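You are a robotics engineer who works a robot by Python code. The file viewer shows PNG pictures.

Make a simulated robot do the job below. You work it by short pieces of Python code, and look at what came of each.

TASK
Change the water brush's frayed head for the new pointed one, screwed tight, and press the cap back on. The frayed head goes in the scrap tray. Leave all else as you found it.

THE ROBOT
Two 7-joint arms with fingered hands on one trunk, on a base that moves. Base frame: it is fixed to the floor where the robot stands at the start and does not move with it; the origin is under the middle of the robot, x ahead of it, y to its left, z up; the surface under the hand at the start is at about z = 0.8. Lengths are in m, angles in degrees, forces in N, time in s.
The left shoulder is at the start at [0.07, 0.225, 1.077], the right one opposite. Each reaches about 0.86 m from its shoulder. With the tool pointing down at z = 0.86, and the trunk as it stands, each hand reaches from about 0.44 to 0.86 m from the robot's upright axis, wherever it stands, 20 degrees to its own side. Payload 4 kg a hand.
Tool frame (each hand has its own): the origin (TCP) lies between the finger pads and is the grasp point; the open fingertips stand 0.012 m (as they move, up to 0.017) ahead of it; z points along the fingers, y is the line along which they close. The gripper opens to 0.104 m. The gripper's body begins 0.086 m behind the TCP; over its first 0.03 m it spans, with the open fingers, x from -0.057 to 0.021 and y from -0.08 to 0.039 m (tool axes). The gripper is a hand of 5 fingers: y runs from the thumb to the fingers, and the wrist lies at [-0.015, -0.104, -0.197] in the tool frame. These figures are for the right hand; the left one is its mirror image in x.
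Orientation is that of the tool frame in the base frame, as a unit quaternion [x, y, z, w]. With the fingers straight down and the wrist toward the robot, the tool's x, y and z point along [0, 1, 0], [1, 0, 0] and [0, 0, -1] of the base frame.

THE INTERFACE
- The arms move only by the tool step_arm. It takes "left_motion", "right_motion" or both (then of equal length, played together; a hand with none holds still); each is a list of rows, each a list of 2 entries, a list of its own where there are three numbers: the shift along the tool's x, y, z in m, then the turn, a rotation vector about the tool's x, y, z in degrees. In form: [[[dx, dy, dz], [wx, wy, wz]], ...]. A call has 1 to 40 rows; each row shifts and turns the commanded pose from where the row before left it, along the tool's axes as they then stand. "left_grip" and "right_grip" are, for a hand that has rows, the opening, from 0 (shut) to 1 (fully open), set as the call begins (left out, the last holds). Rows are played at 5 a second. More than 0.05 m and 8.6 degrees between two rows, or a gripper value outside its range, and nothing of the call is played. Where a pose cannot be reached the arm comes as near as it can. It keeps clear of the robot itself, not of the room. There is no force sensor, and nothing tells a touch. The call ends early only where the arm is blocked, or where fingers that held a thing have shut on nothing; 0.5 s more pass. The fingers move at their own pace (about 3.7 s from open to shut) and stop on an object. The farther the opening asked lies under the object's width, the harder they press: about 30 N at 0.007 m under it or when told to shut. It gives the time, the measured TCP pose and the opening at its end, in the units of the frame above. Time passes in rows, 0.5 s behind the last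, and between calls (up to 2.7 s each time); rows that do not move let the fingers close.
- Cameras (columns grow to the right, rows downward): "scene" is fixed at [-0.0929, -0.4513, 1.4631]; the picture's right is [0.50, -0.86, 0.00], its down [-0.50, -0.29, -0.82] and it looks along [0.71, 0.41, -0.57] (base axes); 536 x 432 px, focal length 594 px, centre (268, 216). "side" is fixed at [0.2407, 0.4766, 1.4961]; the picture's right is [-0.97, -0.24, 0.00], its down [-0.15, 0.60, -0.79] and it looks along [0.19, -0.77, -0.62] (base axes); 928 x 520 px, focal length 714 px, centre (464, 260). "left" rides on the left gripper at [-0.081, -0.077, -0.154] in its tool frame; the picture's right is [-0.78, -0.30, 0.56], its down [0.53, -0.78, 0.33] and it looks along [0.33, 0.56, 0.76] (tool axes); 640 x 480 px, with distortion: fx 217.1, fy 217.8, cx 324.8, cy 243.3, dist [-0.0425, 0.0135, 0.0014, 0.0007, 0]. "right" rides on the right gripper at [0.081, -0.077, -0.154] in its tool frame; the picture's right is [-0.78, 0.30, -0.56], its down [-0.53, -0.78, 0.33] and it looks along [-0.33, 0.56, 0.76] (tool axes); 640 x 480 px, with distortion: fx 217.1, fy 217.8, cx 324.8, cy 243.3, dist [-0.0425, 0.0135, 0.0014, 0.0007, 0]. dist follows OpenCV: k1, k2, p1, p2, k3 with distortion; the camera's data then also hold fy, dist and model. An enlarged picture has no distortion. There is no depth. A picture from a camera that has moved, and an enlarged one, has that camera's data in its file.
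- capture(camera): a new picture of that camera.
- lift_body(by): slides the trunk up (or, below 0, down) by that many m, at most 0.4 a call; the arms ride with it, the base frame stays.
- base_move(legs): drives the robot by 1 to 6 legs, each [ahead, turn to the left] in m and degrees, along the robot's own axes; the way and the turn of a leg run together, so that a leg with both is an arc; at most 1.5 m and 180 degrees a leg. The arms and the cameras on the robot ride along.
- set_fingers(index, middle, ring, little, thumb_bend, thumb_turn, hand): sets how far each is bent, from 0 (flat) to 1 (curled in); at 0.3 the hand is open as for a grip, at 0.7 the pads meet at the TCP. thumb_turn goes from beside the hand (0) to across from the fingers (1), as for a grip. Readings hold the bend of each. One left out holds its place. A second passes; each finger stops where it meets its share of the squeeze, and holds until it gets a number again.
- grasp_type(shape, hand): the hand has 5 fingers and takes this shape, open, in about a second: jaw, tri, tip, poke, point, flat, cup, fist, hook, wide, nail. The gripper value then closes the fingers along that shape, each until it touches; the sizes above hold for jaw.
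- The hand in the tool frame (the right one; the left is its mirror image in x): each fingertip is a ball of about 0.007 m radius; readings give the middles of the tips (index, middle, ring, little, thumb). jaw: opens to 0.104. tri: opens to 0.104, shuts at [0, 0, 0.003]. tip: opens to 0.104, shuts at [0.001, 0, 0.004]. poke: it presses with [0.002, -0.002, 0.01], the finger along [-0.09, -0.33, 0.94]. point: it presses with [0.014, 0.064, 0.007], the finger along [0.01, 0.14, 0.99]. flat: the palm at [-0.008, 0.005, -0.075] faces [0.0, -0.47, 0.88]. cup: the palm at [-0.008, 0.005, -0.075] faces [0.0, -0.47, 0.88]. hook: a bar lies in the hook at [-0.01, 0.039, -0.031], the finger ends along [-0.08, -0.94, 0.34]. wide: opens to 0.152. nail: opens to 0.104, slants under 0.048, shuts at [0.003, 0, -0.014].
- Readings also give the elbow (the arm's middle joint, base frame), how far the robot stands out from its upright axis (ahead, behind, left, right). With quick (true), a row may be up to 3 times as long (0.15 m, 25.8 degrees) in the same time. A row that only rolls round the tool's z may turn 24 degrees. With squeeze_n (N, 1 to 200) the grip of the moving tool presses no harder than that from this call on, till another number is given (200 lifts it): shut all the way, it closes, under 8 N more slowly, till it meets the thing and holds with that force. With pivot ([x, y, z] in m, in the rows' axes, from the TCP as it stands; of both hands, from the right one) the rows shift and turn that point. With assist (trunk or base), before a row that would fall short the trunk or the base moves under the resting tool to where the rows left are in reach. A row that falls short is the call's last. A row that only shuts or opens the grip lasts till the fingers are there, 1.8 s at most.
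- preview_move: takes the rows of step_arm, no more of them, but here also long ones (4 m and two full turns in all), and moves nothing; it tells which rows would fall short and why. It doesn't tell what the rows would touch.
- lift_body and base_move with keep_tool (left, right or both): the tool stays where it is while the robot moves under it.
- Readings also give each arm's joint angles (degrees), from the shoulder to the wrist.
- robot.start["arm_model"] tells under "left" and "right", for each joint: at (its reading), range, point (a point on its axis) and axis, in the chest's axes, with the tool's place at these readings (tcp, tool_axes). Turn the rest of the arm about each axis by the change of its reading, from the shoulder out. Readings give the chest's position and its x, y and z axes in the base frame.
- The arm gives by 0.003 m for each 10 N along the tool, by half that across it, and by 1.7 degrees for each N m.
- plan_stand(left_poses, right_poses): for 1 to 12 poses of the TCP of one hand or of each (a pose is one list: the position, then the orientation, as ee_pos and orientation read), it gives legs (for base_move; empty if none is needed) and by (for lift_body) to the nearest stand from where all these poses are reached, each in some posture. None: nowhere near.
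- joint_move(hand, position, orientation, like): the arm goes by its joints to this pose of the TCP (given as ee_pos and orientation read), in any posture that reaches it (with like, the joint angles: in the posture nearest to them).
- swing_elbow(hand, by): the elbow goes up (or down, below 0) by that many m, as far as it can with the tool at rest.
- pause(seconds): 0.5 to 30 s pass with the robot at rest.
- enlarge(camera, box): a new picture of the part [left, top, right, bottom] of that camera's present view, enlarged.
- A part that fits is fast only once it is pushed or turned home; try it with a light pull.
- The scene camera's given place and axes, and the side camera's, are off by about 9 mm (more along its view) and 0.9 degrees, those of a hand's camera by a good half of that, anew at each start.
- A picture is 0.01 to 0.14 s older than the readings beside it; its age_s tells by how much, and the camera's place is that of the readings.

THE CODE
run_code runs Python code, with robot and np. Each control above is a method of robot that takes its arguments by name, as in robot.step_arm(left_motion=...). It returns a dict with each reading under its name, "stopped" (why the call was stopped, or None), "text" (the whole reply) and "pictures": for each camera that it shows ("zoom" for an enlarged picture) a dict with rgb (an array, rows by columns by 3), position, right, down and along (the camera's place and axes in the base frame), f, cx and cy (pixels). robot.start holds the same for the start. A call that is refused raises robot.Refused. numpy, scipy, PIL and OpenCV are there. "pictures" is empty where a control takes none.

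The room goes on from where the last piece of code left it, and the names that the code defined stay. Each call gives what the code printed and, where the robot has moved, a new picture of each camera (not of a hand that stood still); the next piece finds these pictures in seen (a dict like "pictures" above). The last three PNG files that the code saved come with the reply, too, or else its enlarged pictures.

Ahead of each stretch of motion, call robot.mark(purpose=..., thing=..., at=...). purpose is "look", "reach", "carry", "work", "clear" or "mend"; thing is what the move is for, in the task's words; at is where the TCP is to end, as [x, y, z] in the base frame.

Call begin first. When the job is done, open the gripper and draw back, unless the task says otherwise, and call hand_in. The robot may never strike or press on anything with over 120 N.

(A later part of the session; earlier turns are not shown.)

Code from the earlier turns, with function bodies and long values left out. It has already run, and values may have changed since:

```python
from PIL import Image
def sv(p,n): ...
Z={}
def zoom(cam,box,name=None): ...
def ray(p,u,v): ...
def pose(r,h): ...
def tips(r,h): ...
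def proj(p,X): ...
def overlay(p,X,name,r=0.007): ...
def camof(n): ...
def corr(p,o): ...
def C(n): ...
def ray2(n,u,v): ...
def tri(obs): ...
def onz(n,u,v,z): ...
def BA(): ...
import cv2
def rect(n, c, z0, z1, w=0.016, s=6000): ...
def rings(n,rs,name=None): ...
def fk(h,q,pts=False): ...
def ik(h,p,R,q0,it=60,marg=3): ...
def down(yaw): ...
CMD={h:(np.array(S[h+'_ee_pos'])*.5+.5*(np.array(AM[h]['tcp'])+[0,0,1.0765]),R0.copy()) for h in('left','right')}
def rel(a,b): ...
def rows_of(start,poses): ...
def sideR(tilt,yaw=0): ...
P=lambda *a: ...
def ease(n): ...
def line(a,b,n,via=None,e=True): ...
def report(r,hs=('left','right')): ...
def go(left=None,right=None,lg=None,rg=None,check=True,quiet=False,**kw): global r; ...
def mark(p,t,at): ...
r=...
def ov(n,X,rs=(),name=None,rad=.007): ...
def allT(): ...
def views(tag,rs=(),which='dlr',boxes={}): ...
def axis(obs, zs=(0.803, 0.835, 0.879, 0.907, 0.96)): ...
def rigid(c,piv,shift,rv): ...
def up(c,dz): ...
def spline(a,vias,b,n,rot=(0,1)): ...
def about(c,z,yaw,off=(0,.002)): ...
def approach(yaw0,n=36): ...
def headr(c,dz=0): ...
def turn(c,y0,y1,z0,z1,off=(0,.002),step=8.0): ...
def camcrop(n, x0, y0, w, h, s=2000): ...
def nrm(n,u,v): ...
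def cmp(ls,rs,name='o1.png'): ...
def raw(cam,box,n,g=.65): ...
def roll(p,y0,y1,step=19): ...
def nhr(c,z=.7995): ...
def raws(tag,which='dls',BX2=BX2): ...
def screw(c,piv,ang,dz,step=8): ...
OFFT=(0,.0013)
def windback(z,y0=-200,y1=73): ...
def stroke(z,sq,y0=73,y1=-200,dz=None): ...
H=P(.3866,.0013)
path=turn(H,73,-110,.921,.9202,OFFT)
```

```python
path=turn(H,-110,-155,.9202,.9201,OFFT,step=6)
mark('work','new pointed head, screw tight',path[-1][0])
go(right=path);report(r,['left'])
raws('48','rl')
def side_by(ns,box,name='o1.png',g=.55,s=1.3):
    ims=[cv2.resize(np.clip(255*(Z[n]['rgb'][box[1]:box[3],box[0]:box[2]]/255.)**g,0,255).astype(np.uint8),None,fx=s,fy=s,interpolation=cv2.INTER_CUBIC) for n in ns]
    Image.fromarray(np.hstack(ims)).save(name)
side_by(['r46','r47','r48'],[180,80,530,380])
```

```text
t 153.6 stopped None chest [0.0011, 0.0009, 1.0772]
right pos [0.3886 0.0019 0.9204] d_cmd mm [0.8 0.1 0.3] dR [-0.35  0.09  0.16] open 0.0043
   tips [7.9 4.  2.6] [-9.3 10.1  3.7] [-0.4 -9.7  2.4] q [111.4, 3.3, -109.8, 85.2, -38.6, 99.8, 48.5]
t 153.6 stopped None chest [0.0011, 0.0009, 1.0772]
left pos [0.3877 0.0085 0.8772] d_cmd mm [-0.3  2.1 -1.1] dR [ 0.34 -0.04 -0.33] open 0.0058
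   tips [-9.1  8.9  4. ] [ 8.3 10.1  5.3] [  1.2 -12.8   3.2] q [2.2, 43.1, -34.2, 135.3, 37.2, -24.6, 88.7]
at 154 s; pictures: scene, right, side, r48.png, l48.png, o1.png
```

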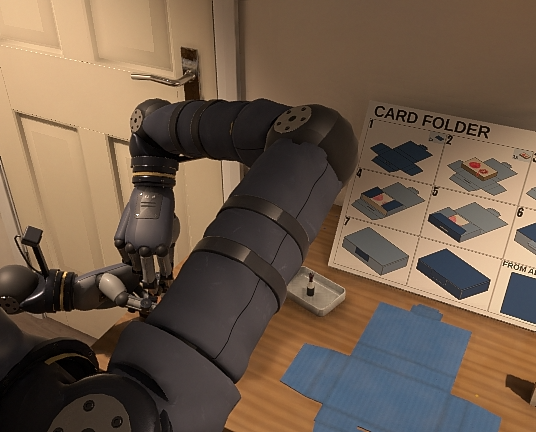

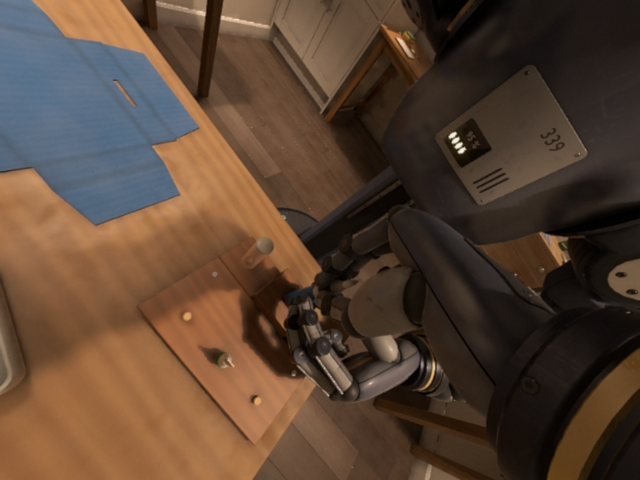

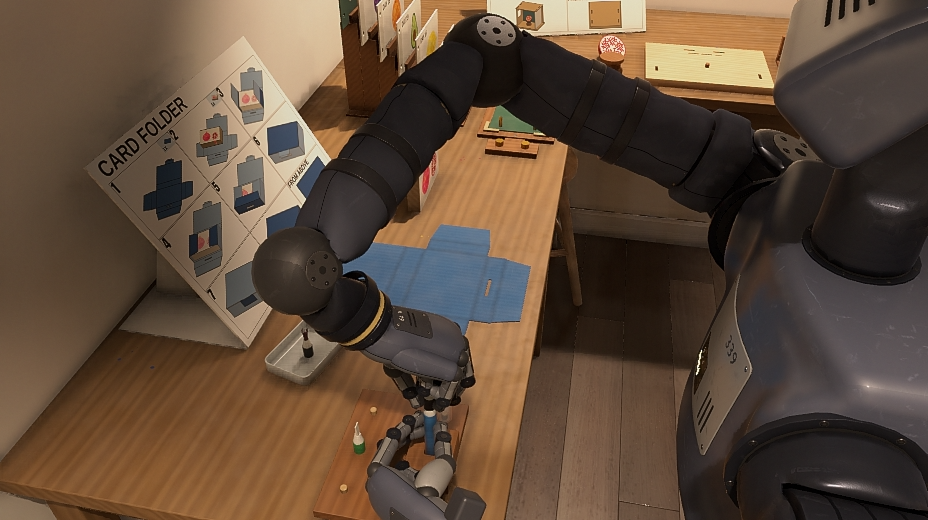

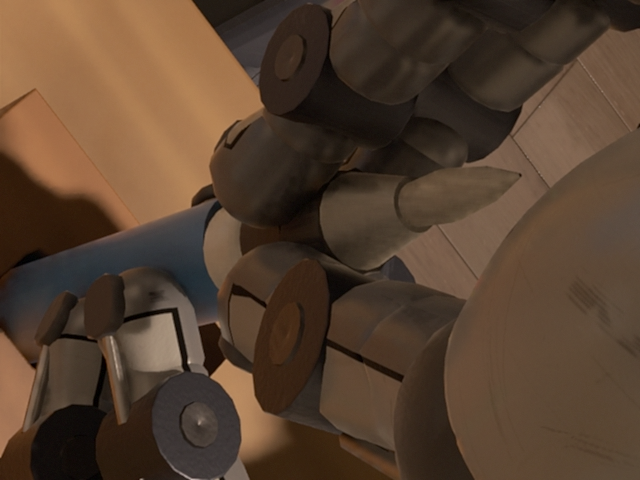

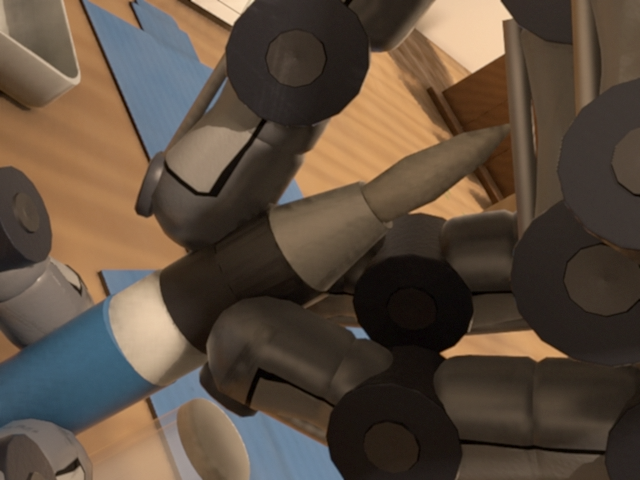

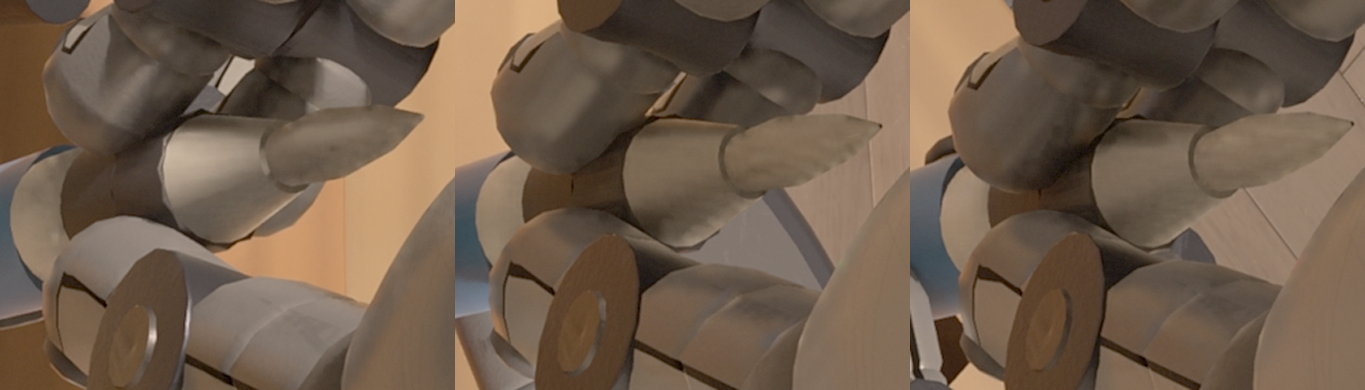

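```python
Z['l48z']=robot.enlarge(camera='left',box=[360,240,410,280])['pictures']['zoom']
path=turn(H,-155,-177,.9201,.9201,OFFT,step=5)
mark('work','new pointed head, screw tight',path[-1][0])
go(right=path);report(r,['left'])
raws('49','rl')
side_by(['r47','r48','r49'],[180,80,530,380])
```

```text
t 155.1 stopped None chest [0.001, 0.0008, 1.0772]
right pos [0.3894 0.0003 0.9199] d_cmd mm [ 1.5 -1.1 -0.2] dR [-0.33  0.15  0.4 ] open 0.0047
   tips [7.3 2.7 2.8] [-8.4 10.5  4.2] [-1.2 -9.8  2. ] q [111.7, 8.7, -111.2, 87.3, -33.0, 90.5, 63.6]
t 155.1 stopped None chest [0.001, 0.0008, 1.0772]
left pos [0.3878 0.0085 0.877 ] d_cmd mm [-0.2  2.1 -1.3] dR [ 0.29 -0.1  -0.16] open 0.0062
   tips [-9.1  8.9  4. ] [ 8.3 10.1  5.3] [  0.8 -13.6   3.1] q [2.2, 43.0, -34.2, 135.3, 37.1, -24.7, 88.7]
at 155 s; pictures: scene, right, side, r49.png, l49.png, o1.png
```

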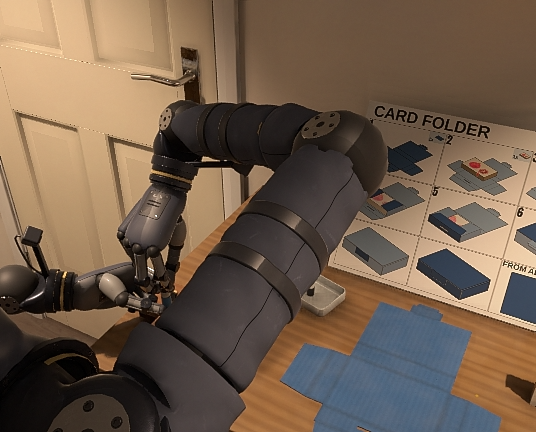

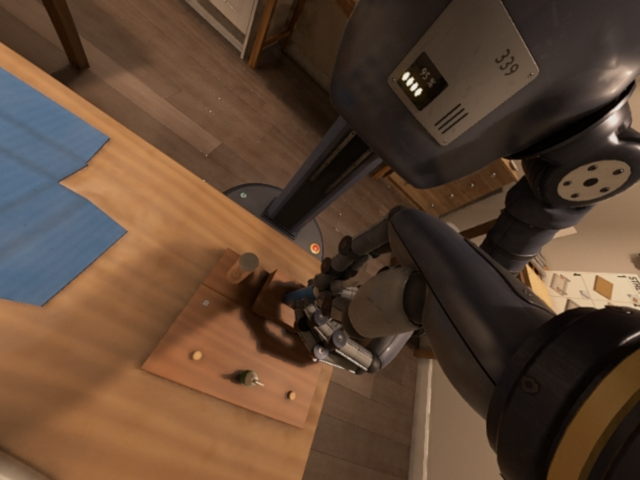

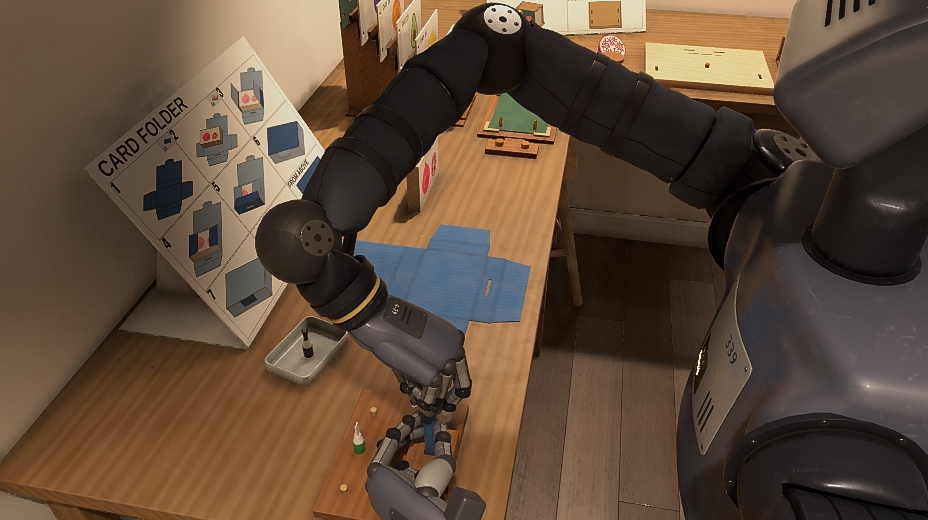

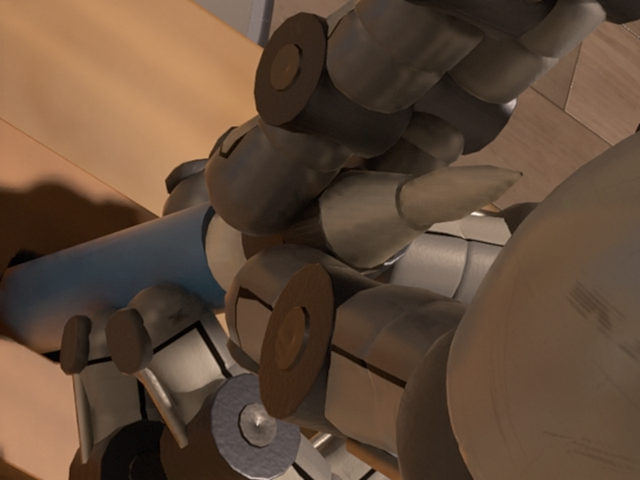

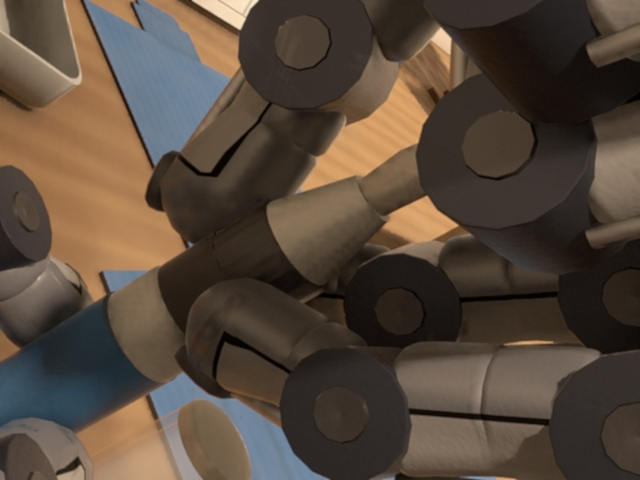

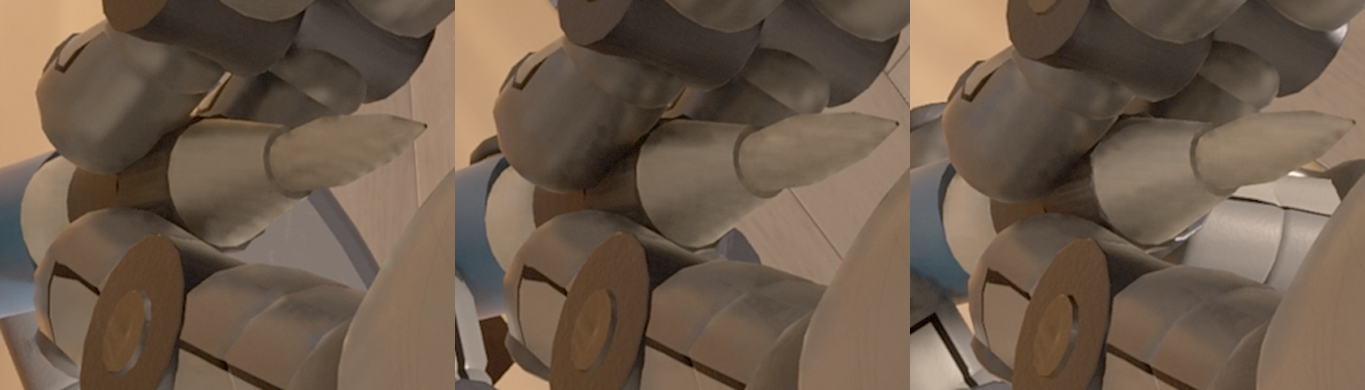

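```python
Z['l49z']=robot.enlarge(camera='left',box=[360,240,410,280])['pictures']['zoom']
def enh(n,box):
    g=cv2.cvtColor(Z[n]['rgb'][box[1]:box[3],box[0]:box[2]],cv2.COLOR_RGB2GRAY).astype(np.float32)
    return np.clip(128+10*(cv2.GaussianBlur(g,(0,0),1.0)-cv2.GaussianBlur(g,(0,0),9)),0,255).astype(np.uint8)
a=np.hstack([enh(n,[0,60,640,480]) for n in('l48z','l49z')])
b=np.hstack([np.clip(255*(Z[n]['rgb'][60:]/255.)**.5,0,255).astype(np.uint8) for n in('l48z','l49z')])
Image.fromarray(np.vstack([b,np.dstack([a]*3)])).save('o1.png')
```

```text
at 155 s; pictures: o1.png
```

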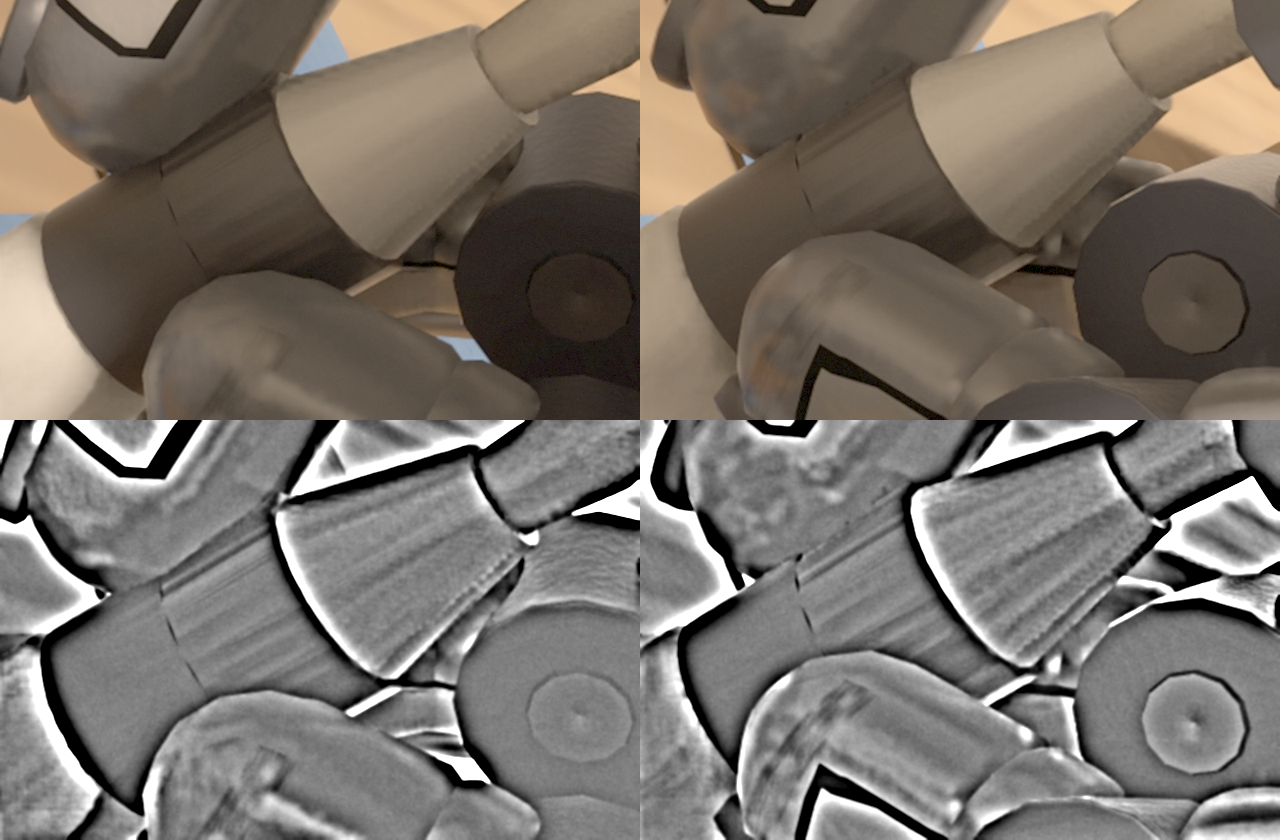

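```python
mark('work','new pointed head, regrip to tighten',about(H,.9202,-115,OFFT)[0])
go(right=[CMD['right']],rg=.2,check=False,quiet=True)
Z['l50z']=robot.enlarge(camera='left',box=[360,240,410,280])['pictures']['zoom']
go(right=turn(H,-177,-115,.9201,.9203,OFFT))
Z['l51z']=robot.enlarge(camera='left',box=[360,240,410,280])['pictures']['zoom']
mark('work','new pointed head, screw tight',about(H,.9202,-150,OFFT)[0])
go(right=[CMD['right']]*2,rg=0,squeeze_n=14,check=False)
Z['l52z']=robot.enlarge(camera='left',box=[360,240,410,280])['pictures']['zoom']
raws('52','r')
go(right=turn(H,-115,-130,.9203,.9203,OFFT,step=5));report(r,['left'])
Z['l53z']=robot.enlarge(camera='left',box=[360,240,410,280])['pictures']['zoom']
raws('53','r')
def dash(ns,name='o1.png',box=[0,100,440,480]):
    a=np.hstack([enh(n,box) for n in ns])
    b=np.hstack([np.clip(255*(Z[n]['rgb'][box[1]:box[3],box[0]:box[2]]/255.)**.5,0,255).astype(np.uint8) for n in ns])
    Image.fromarray(np.vstack([b,np.dstack([a]*3)])).save(name)
dash(['l50z','l51z','l52z','l53z'])
```

```text
t 158.9 stopped None chest [-0.0002, 0.0001, 1.0762]
right pos [0.3871 0.003  0.9211] d_cmd mm [-0.   0.5  0.8] dR [-0.2   0.16  0.29] open 0.0201
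   tips [ 9.4 17.7  3.4] [-8.3 18.1  4.5] [ -1.3 -17.5   3.3] q [111.1, -1.8, -105.0, 90.0, -54.8, 110.1, 21.5]
t 160.6 stopped None chest [-0.0003, 0.0003, 1.0762]
right pos [0.387  0.0032 0.9209] d_cmd mm [-0.1  0.7  0.6] dR [-0.2   0.16  0.18] open 0.0032
   tips [10.2  8.   3.4] [-8.3  8.8  4.1] [ 0.4 -9.   2.8] q [111.1, -1.9, -105.1, 90.0, -54.7, 110.1, 21.6]
t 161.9 stopped None chest [0.0002, 0.0009, 1.0758]
right pos [0.3875 0.0031 0.9213] d_cmd mm [0.1 0.8 1. ] dR [-0.19 -0.18  0.12] open 0.0028
   tips [10.5  7.4  3.6] [-8.3  8.8  4.1] [-2.1 -8.7  2.7] q [113.2, -1.3, -109.3, 86.9, -46.3, 105.5, 30.2]
t 161.9 stopped None chest [0.0002, 0.0009, 1.0758]
left pos [0.3876 0.0071 0.8779] d_cmd mm [-0.4  0.7 -0.4] dR [ 0.29 -0.1  -0.16] open 0.0057
   tips [-9.4  8.2  3.7] [8.5 9.7 5.2] [  1.8 -13.5   2.9] q [2.2, 42.7, -34.1, 135.5, 36.9, -25.1, 88.9]
at 162 s; pictures: scene, right, side, r52.png, r53.png, o1.png
```

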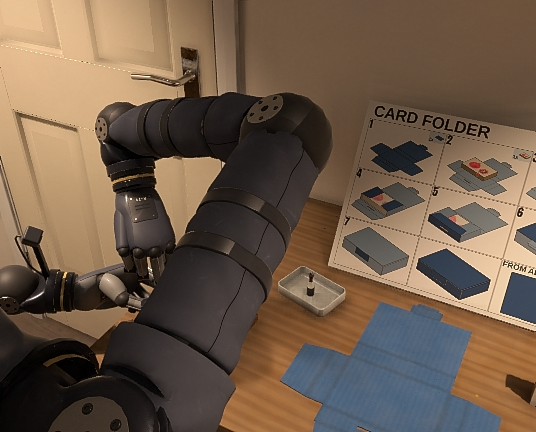

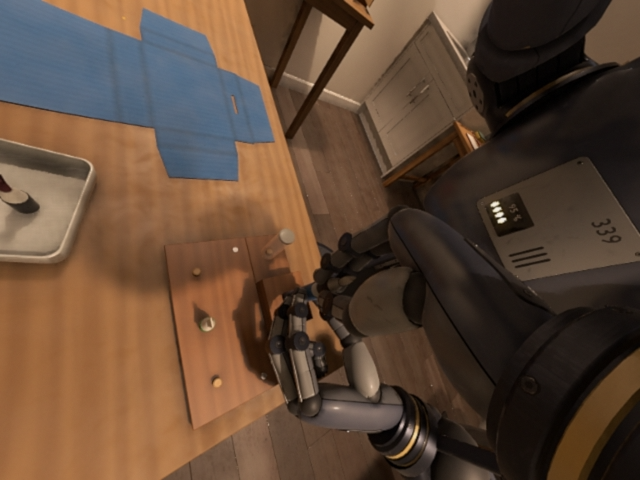

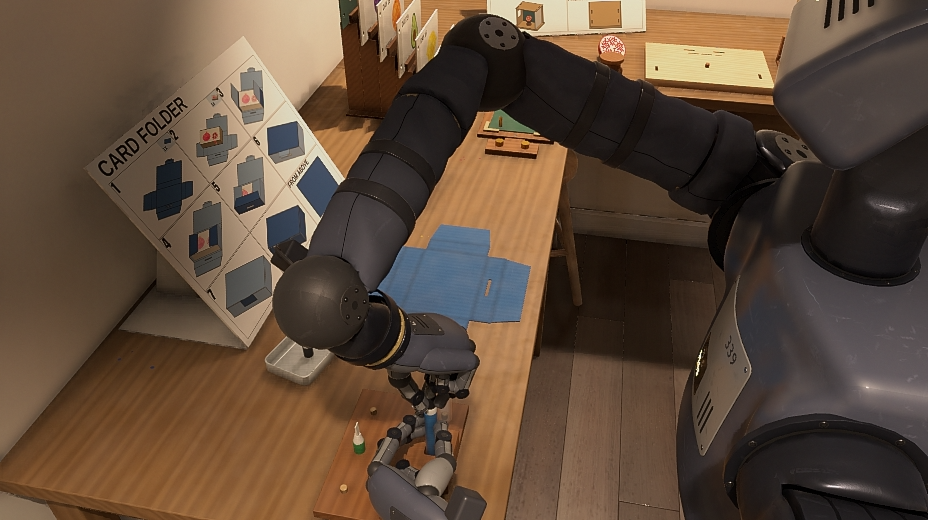

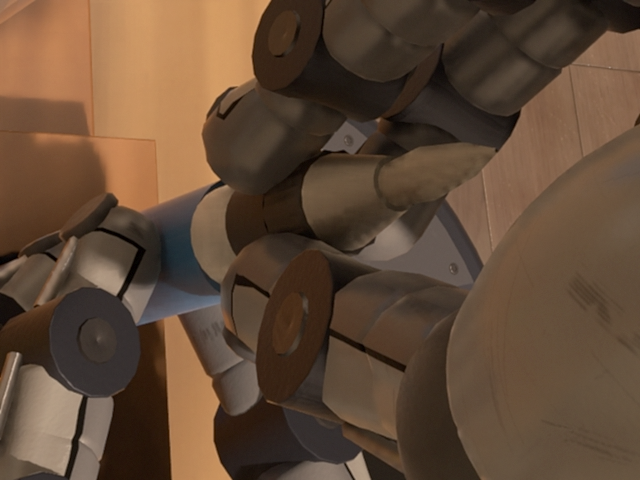

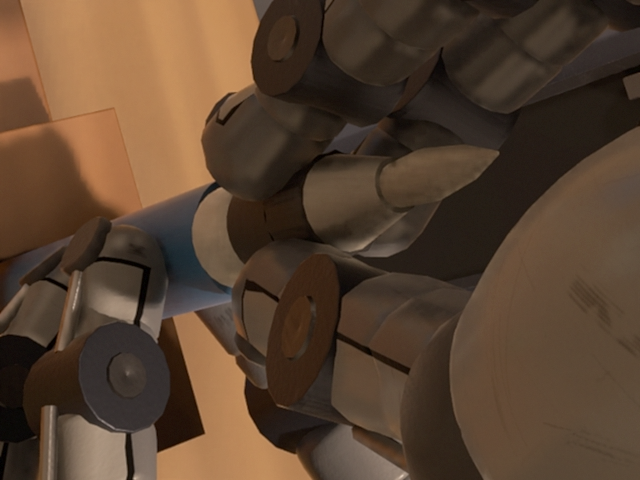

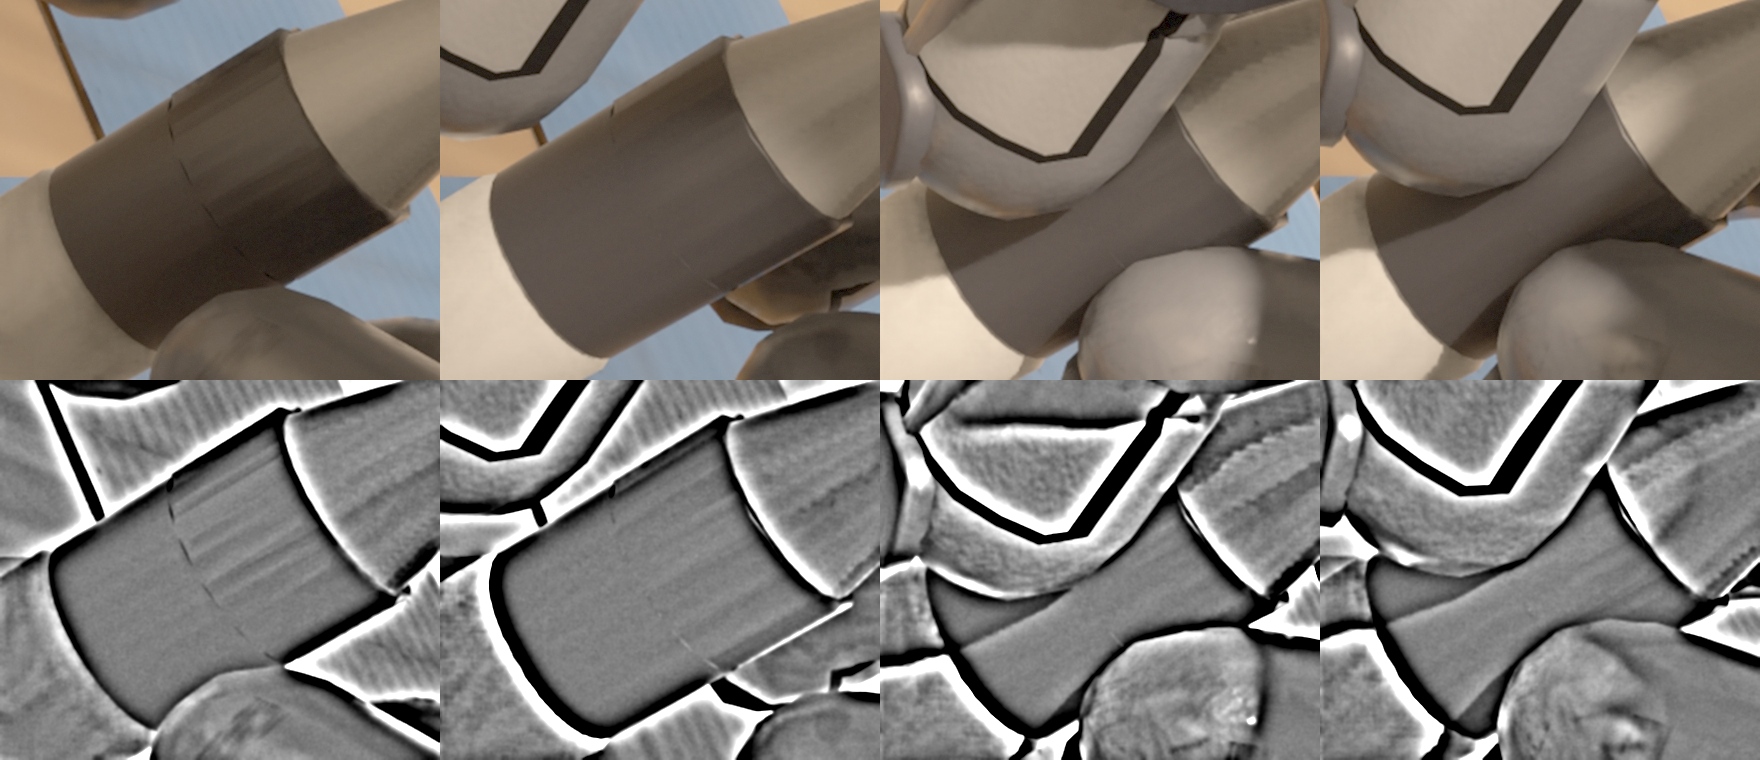

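```python
go(right=turn(H,-130,-160,.9203,.9203,OFFT,step=5));report(r,['left'])
Z['l54z']=robot.enlarge(camera='left',box=[360,240,410,280])['pictures']['zoom']
raws('54','r')
mark('clear','new pointed head',CMD['right'][0]+P(0,0,.06))
go(right=[CMD['right']],rg=.28,check=False,quiet=True)
Z['l55z']=robot.enlarge(camera='left',box=[360,240,410,280])['pictures']['zoom']
raws('55','l')
dash(['l50z','l54z','l55z'])
```

```text
t 163.6 stopped None chest [0.0002, 0.0009, 1.0758]
right pos [0.3895 0.0034 0.9209] d_cmd mm [1.7 1.7 0.6] dR [-0.35  0.1   0.2 ] open 0.0031
   tips [10.5  7.4  3.6] [-9.3  9.7  4.5] [-3.  -8.1  1.4] q [112.4, 3.9, -111.3, 85.1, -36.0, 97.5, 50.9]
t 163.6 stopped None chest [0.0002, 0.0009, 1.0758]
left pos [0.3888 0.0072 0.8787] d_cmd mm [0.8 0.8 0.4] dR [ 0.34 -0.16 -0.23] open 0.0057
   tips [-9.4  8.2  3.7] [8.5 9.7 5.2] [  1.8 -13.5   2.9] q [2.3, 42.9, -34.2, 135.4, 37.1, -25.0, 88.8]
at 165 s; pictures: scene, right, side, r54.png, l55.png, o1.png
```

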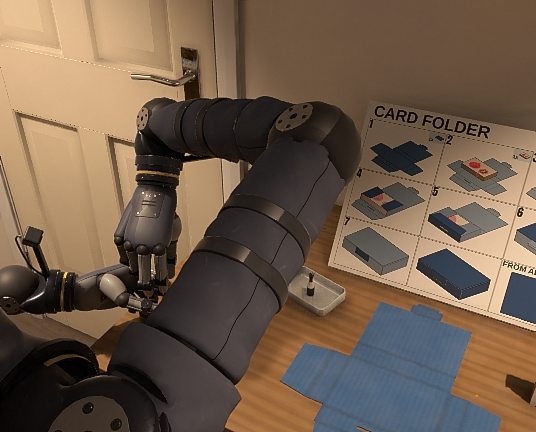

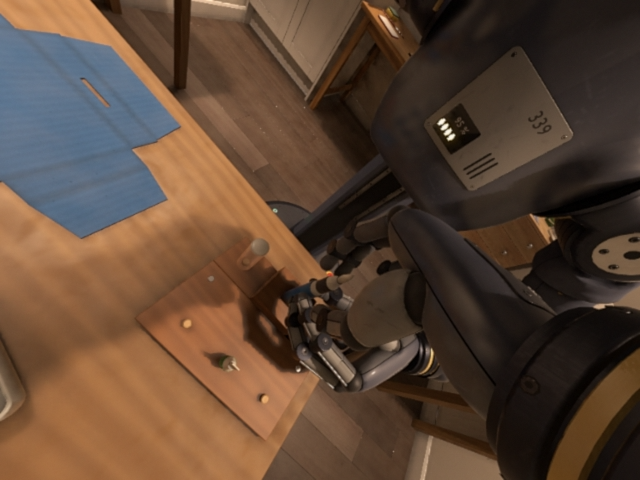

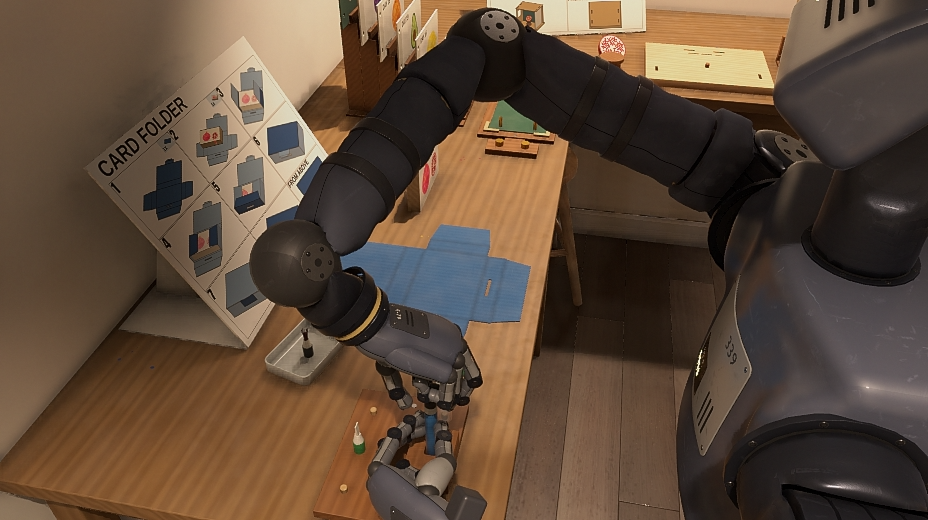

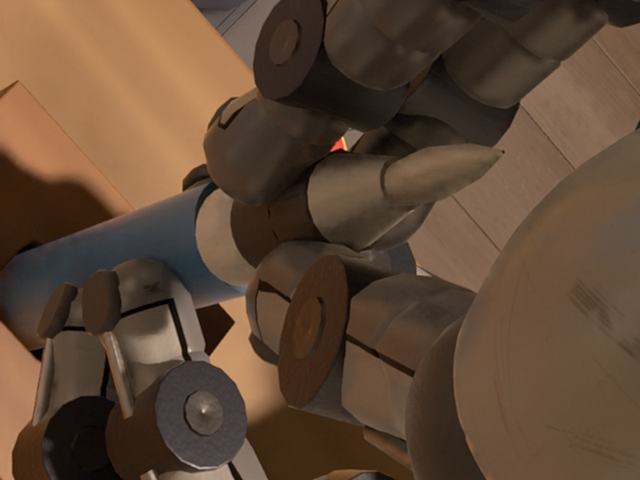

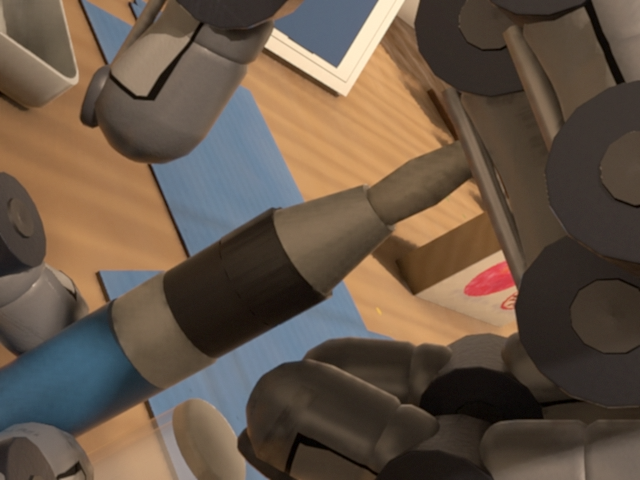

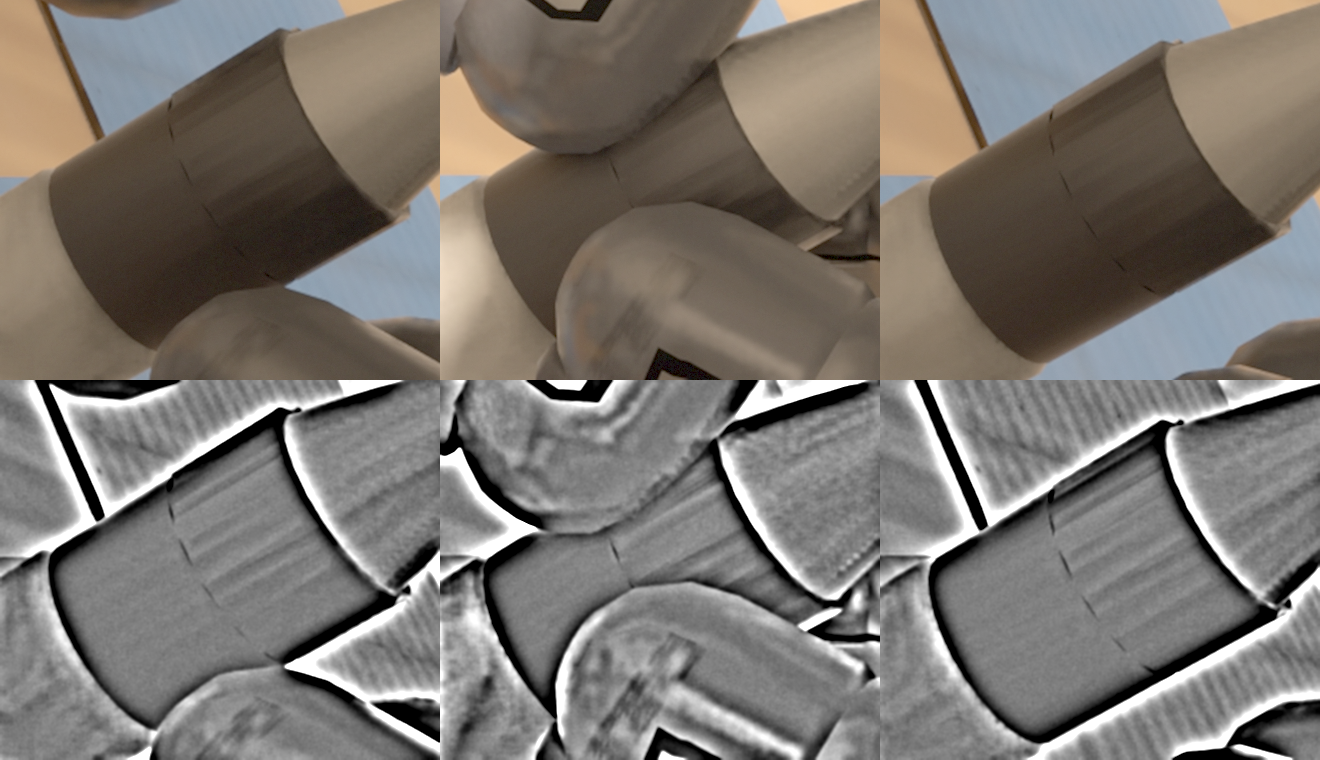

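```python
CT,e=tri([('s34b',486,360),('d34b',566,55)]);print(CT,e)
c=CMD['right'];t=about(CT[:2],CT[2]-.0075,0,(0,.0008))
n=30
ps=spline(c,[P(*c[0][:2],.955),P(*c[0][:2],.985),P(*t[0][:2],.985),P(*t[0][:2],.93)],t,n)
k=np.arange(1,n+1);w=np.clip(np.minimum((k-1)/3,(n-6-k)/3),0,1);u=np.cumsum(w)/w.sum()
path=[(p[0],down(-160*(1-a))) for p,a in zip(ps,u)]
print(np.array([np.r_[p[0],-160*(1-a)] for p,a in zip(ps,u)]))
print(max(np.linalg.norm(a[1]) for a in rows_of(c,path)))
```

```text
[ 0.3879 -0.0639  0.8717] [0.1, 0.1]
[[   0.3878    0.0017    0.9228 -160.    ]
 [   0.3878    0.0017    0.9264 -157.3333]
 [   0.3878    0.0017    0.931  -152.    ]
 [   0.3878    0.0017    0.9365 -144.    ]
 [   0.3878    0.0017    0.9428 -136.    ]
 [   0.3878    0.0017    0.95   -128.    ]
 [   0.3878    0.0017    0.9578 -120.    ]
 [   0.3878    0.0017    0.9663 -112.    ]
 [   0.3878    0.0006    0.9751 -104.    ]
 [   0.3877   -0.0064    0.9812  -96.    ]
 [   0.3876   -0.0158    0.9839  -88.    ]
 [   0.3875   -0.0259    0.9849  -80.    ]
 [   0.3874   -0.0363    0.9848  -72.    ]
 [   0.3873   -0.0466    0.9829  -64.    ]
 [   0.3872   -0.0559    0.9779  -56.    ]
 [   0.3871   -0.0619    0.9693  -48.    ]
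 [   0.3871   -0.0639    0.959   -40.    ]
 [   0.3871   -0.0639    0.9486  -32.    ]
 [   0.3871   -0.0639    0.9385  -24.    ]
 [   0.3871   -0.0639    0.9286  -16.    ]
 [   0.3871   -0.0639    0.9192   -8.    ]
 [   0.3871   -0.0639    0.9102   -2.6667]
 [   0.3871   -0.0639    0.9017   -0.    ]
 [   0.3871   -0.0639    0.8939   -0.    ]
 [   0.3871   -0.0639    0.8867   -0.    ]
 [   0.3871   -0.0639    0.8804   -0.    ]
 [   0.3871   -0.0639    0.8749   -0.    ]
 [   0.3871   -0.0639    0.8703   -0.    ]
 [   0.3871   -0.0639    0.8667   -0.    ]
 [   0.3871   -0.0639    0.8642   -0.    ]]
8.00000000000002
at 165 s; pictures: none, as the robot has not moved
```

```python
mark('reach','cap',t[0])
go(right=path)
pr=[(CT[:2],.811,.00915),(CT[:2],.8717,.008)]
views('56',pr,'dr',{'d':[375,340,515,440],'r':[255,240,385,345]})
```

```text
t 171.4 stopped None chest [0.0002, 0.0009, 1.076]
right pos [ 0.3874 -0.0638  0.8653] d_cmd mm [0.3 0.1 1.1] dR [0.08 0.08 0.16] open 0.0287
   tips [ 8.4 21.9  4.6] [-9.1 20.8  4.3] [ -0.3 -21.8   2.9] q [114.0, 25.7, -115.0, 139.6, -121.3, 80.0, -60.8]
at 171 s; pictures: scene, right, side, o_d56.png, o_r56.png
```

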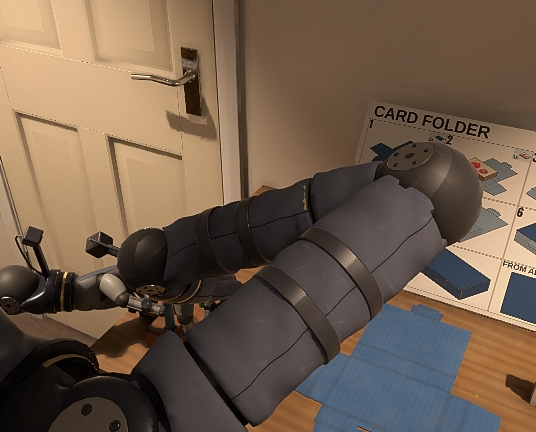

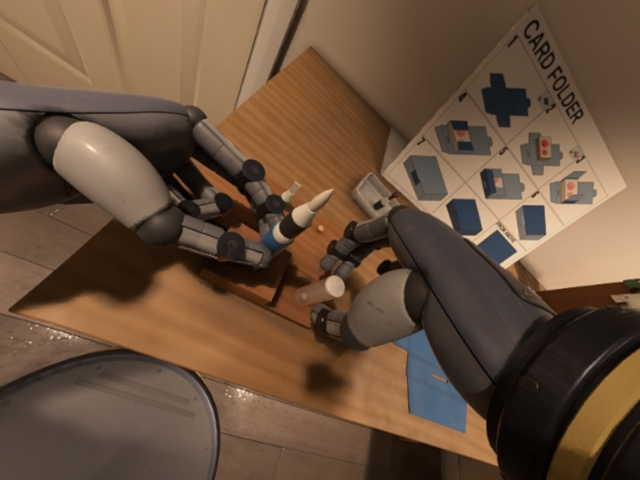

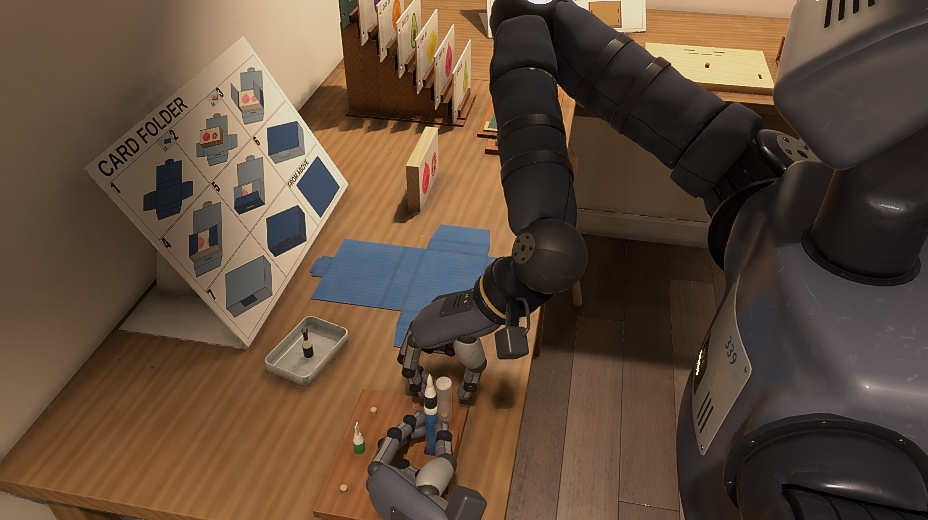

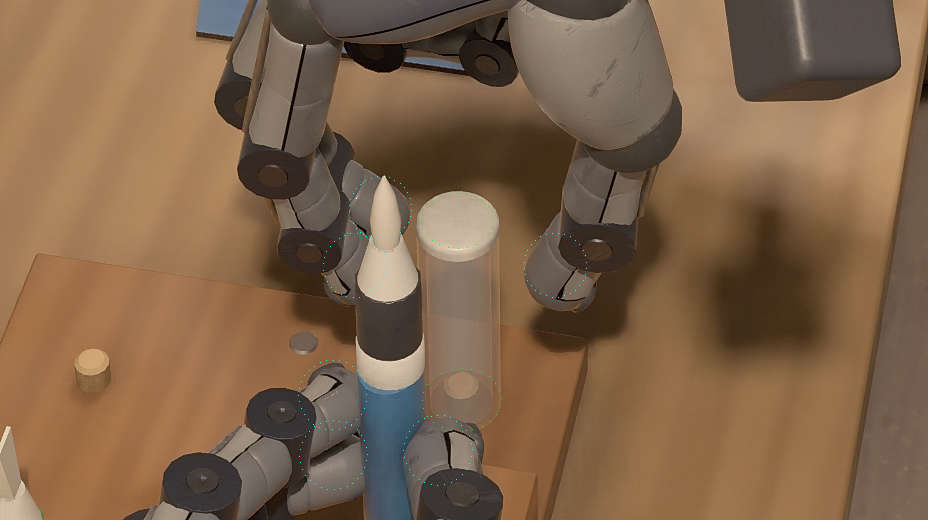

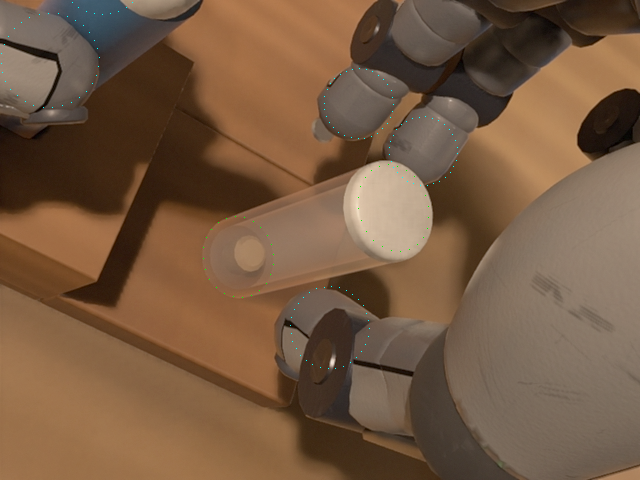

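```python
go(right=[CMD['right']]*2,rg=0,squeeze_n=12,check=False)
views('57',pr,'r',{'r':[255,240,385,345]})
assert r['right_opening']>0.004
c=CMD['right'];t=about(P(.385,.0008),1.0105,0,(0,.0008))
path=spline(c,[c[0]+P(0,0,.06),P(*c[0][:2],1.026),P(*t[0][:2],1.026),P(*t[0][:2],1.016)],t,16)
mark('carry','cap, over the brush',t[0])
go(right=path);report(r,['left'])
BX3={'d':[360,300,500,430],'l':[335,160,515,310],'s':[115,215,205,320],'r':[270,250,380,335]}
raws('58','rdls',BX3)
```

```text
t 173.3 stopped None chest [0.0001, 0.0009, 1.076]
right pos [ 0.3874 -0.0639  0.8655] d_cmd mm [ 0.3 -0.   1.3] dR [0.08 0.08 0.32] open 0.0088
   tips [ 7.7 13.1  4.2] [-9.8 12.   3.9] [ -0.4 -13.1   2.5] q [114.0, 25.7, -115.0, 139.7, -121.3, 80.0, -60.8]
t 176.9 stopped None chest [0.0003, 0.0009, 1.0759]
right pos [0.3853 0.0014 1.0114] d_cmd mm [1.1 0.6 0.9] dR [0.08 0.08 0.32] open 0.0072
   tips [ 8.5 11.7  3.8] [-8.7 12.6  4.4] [ -0.4 -13.1   2.5] q [130.6, 19.2, -97.4, 126.2, -90.9, 82.8, -73.4]
t 176.9 stopped None chest [0.0003, 0.0009, 1.0759]
left pos [0.3884 0.0064 0.8786] d_cmd mm [0.4 0.  0.3] dR [ 0.34 -0.05 -0.1 ] open 0.0057
   tips [-9.4  8.2  3.7] [8.5 9.7 5.2] [  0.8 -13.9   2.9] q [2.1, 42.5, -34.1, 135.4, 36.7, -25.2, 88.9]
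at 177 s; pictures: scene, right, side, d58.png, l58.png, s58.png
```

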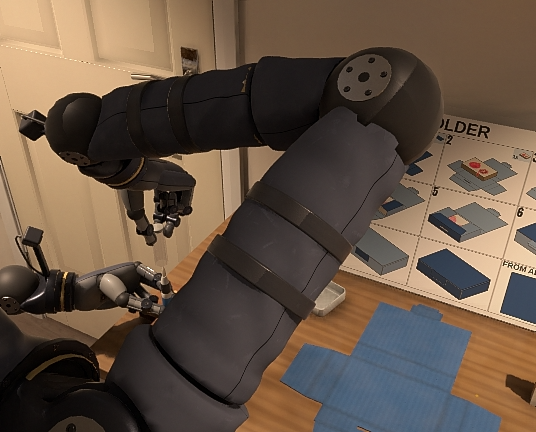

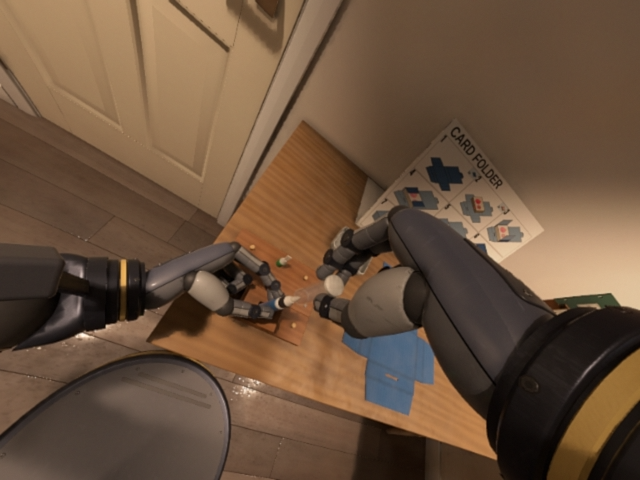

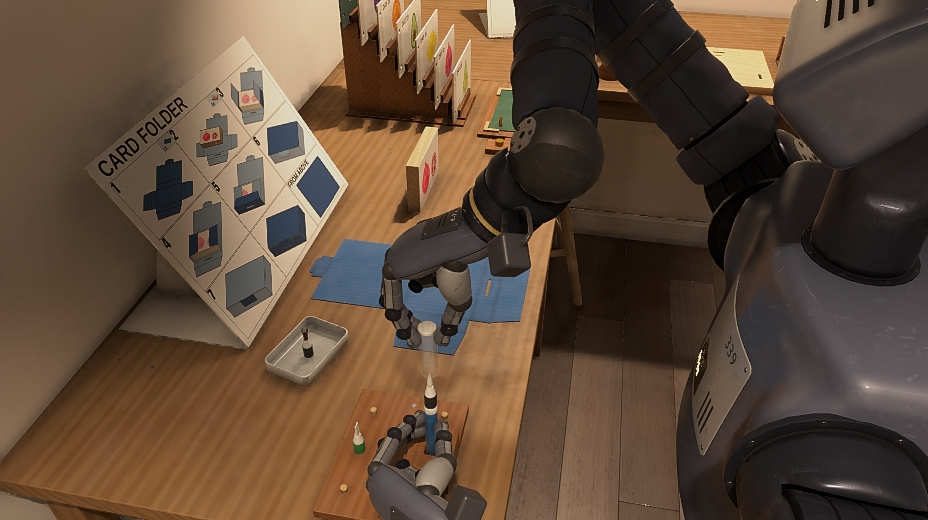

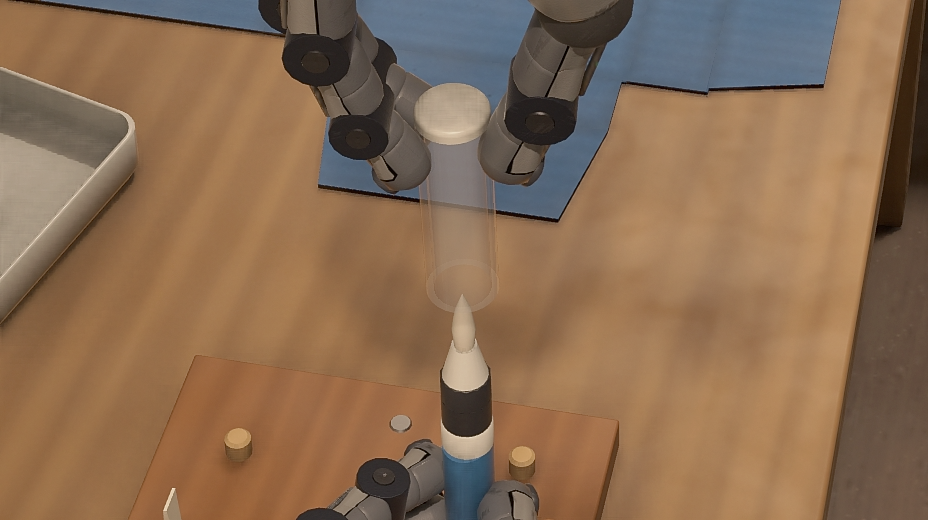

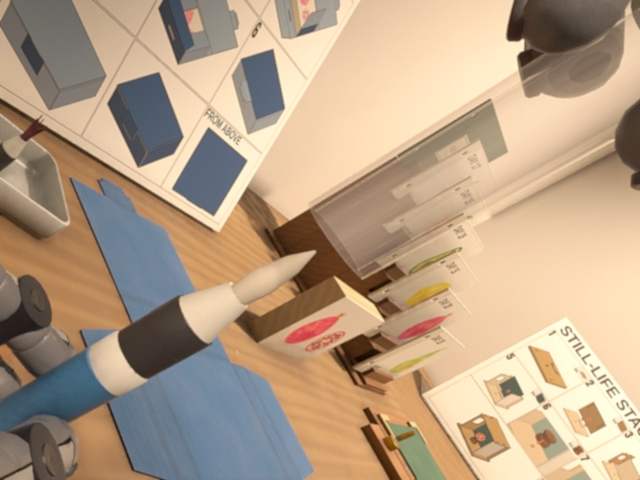

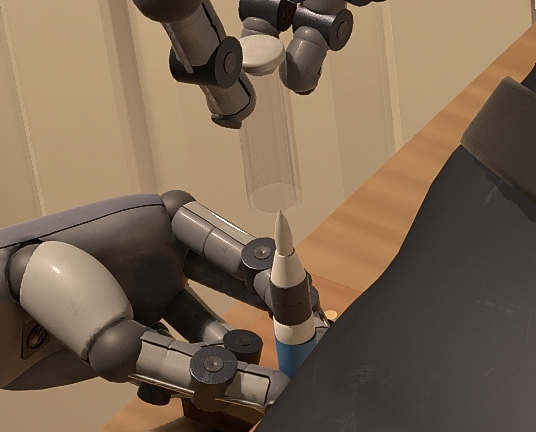

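```python
for nm,o in dict(captop=[('d58',452.5,109),('s58',259,52)],capbot=[('d58',462,286),('s58',274.5,198)],tip=[('d58',462,292),('s58',281,209)],neck=[('d58',468,440),('s58',295,332)]).items(): print(nm,tri(o))
xc=axis([('d58',452.5,112),('s58',259.5,55),('d58',462,286),('s58',274.5,198),('l58',336,243)],zs=(.957,1.018))
xb=axis([('d58',462,292),('s58',281,209),('d58',468,440),('s58',295,332),('d58',466,375),('s58',289.5,281),('l58',316,252),('l58',104,371)],zs=(.9,.925,.952))
```

```text
captop (array([0.3853, 0.0003, 1.0186]), [0.0, 0.0])
capbot (array([0.3844, 0.0012, 0.9585]), [0.0, 0.0])
tip (array([ 0.385 , -0.0007,  0.9541]), [0.1, 0.1])
neck (array([0.3848, 0.0002, 0.8985]), [0.0, 0.0])
lean deg [ 1.3272 -0.4417] res [-0.   -0.    0.56  0.05 -0.54]
  z 0.957 [0.384  0.0008]
  z 1.018 [0.3854 0.0003]
lean deg [ 0.058  -1.0667] res [ 0.29  0.06  0.01  0.03 -0.03 -0.06 -0.27  0.01]
  z 0.9 [0.3848 0.0002]
  z 0.925 [ 0.3848 -0.0003]
  z 0.952 [ 0.3848 -0.0008]
at 177 s; pictures: none, as the robot has not moved
```

```python
t=rigid(CMD['right'],P(.3844,.0012,.9585),P(.0004,-.0015,-.0315),P(.1,-.9,0))
mark('carry','cap, onto the brush',t[0]-P(0,0,.028))
go(right=line(CMD['right'],t,6))
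BX4={'d':[365,320,495,430],'l':[335,200,465,305],'s':[120,225,200,315],'r':[270,250,380,335]}
raws('59','rdls',BX4)
```

```text
t 178.8 stopped None chest [0.0004, -0.001, 1.076]
right pos [0.384  0.0004 0.9804] d_cmd mm [0.2 1.2 1.4] dR [-0.02 -0.15  0.32] open 0.0072
   tips [ 8.5 11.7  3.8] [-8.7 12.6  4.4] [ -0.4 -13.1   2.5] q [128.9, 17.7, -101.0, 129.4, -96.4, 80.9, -68.0]
at 179 s; pictures: scene, right, side, d59.png, l59.png, s59.png
```

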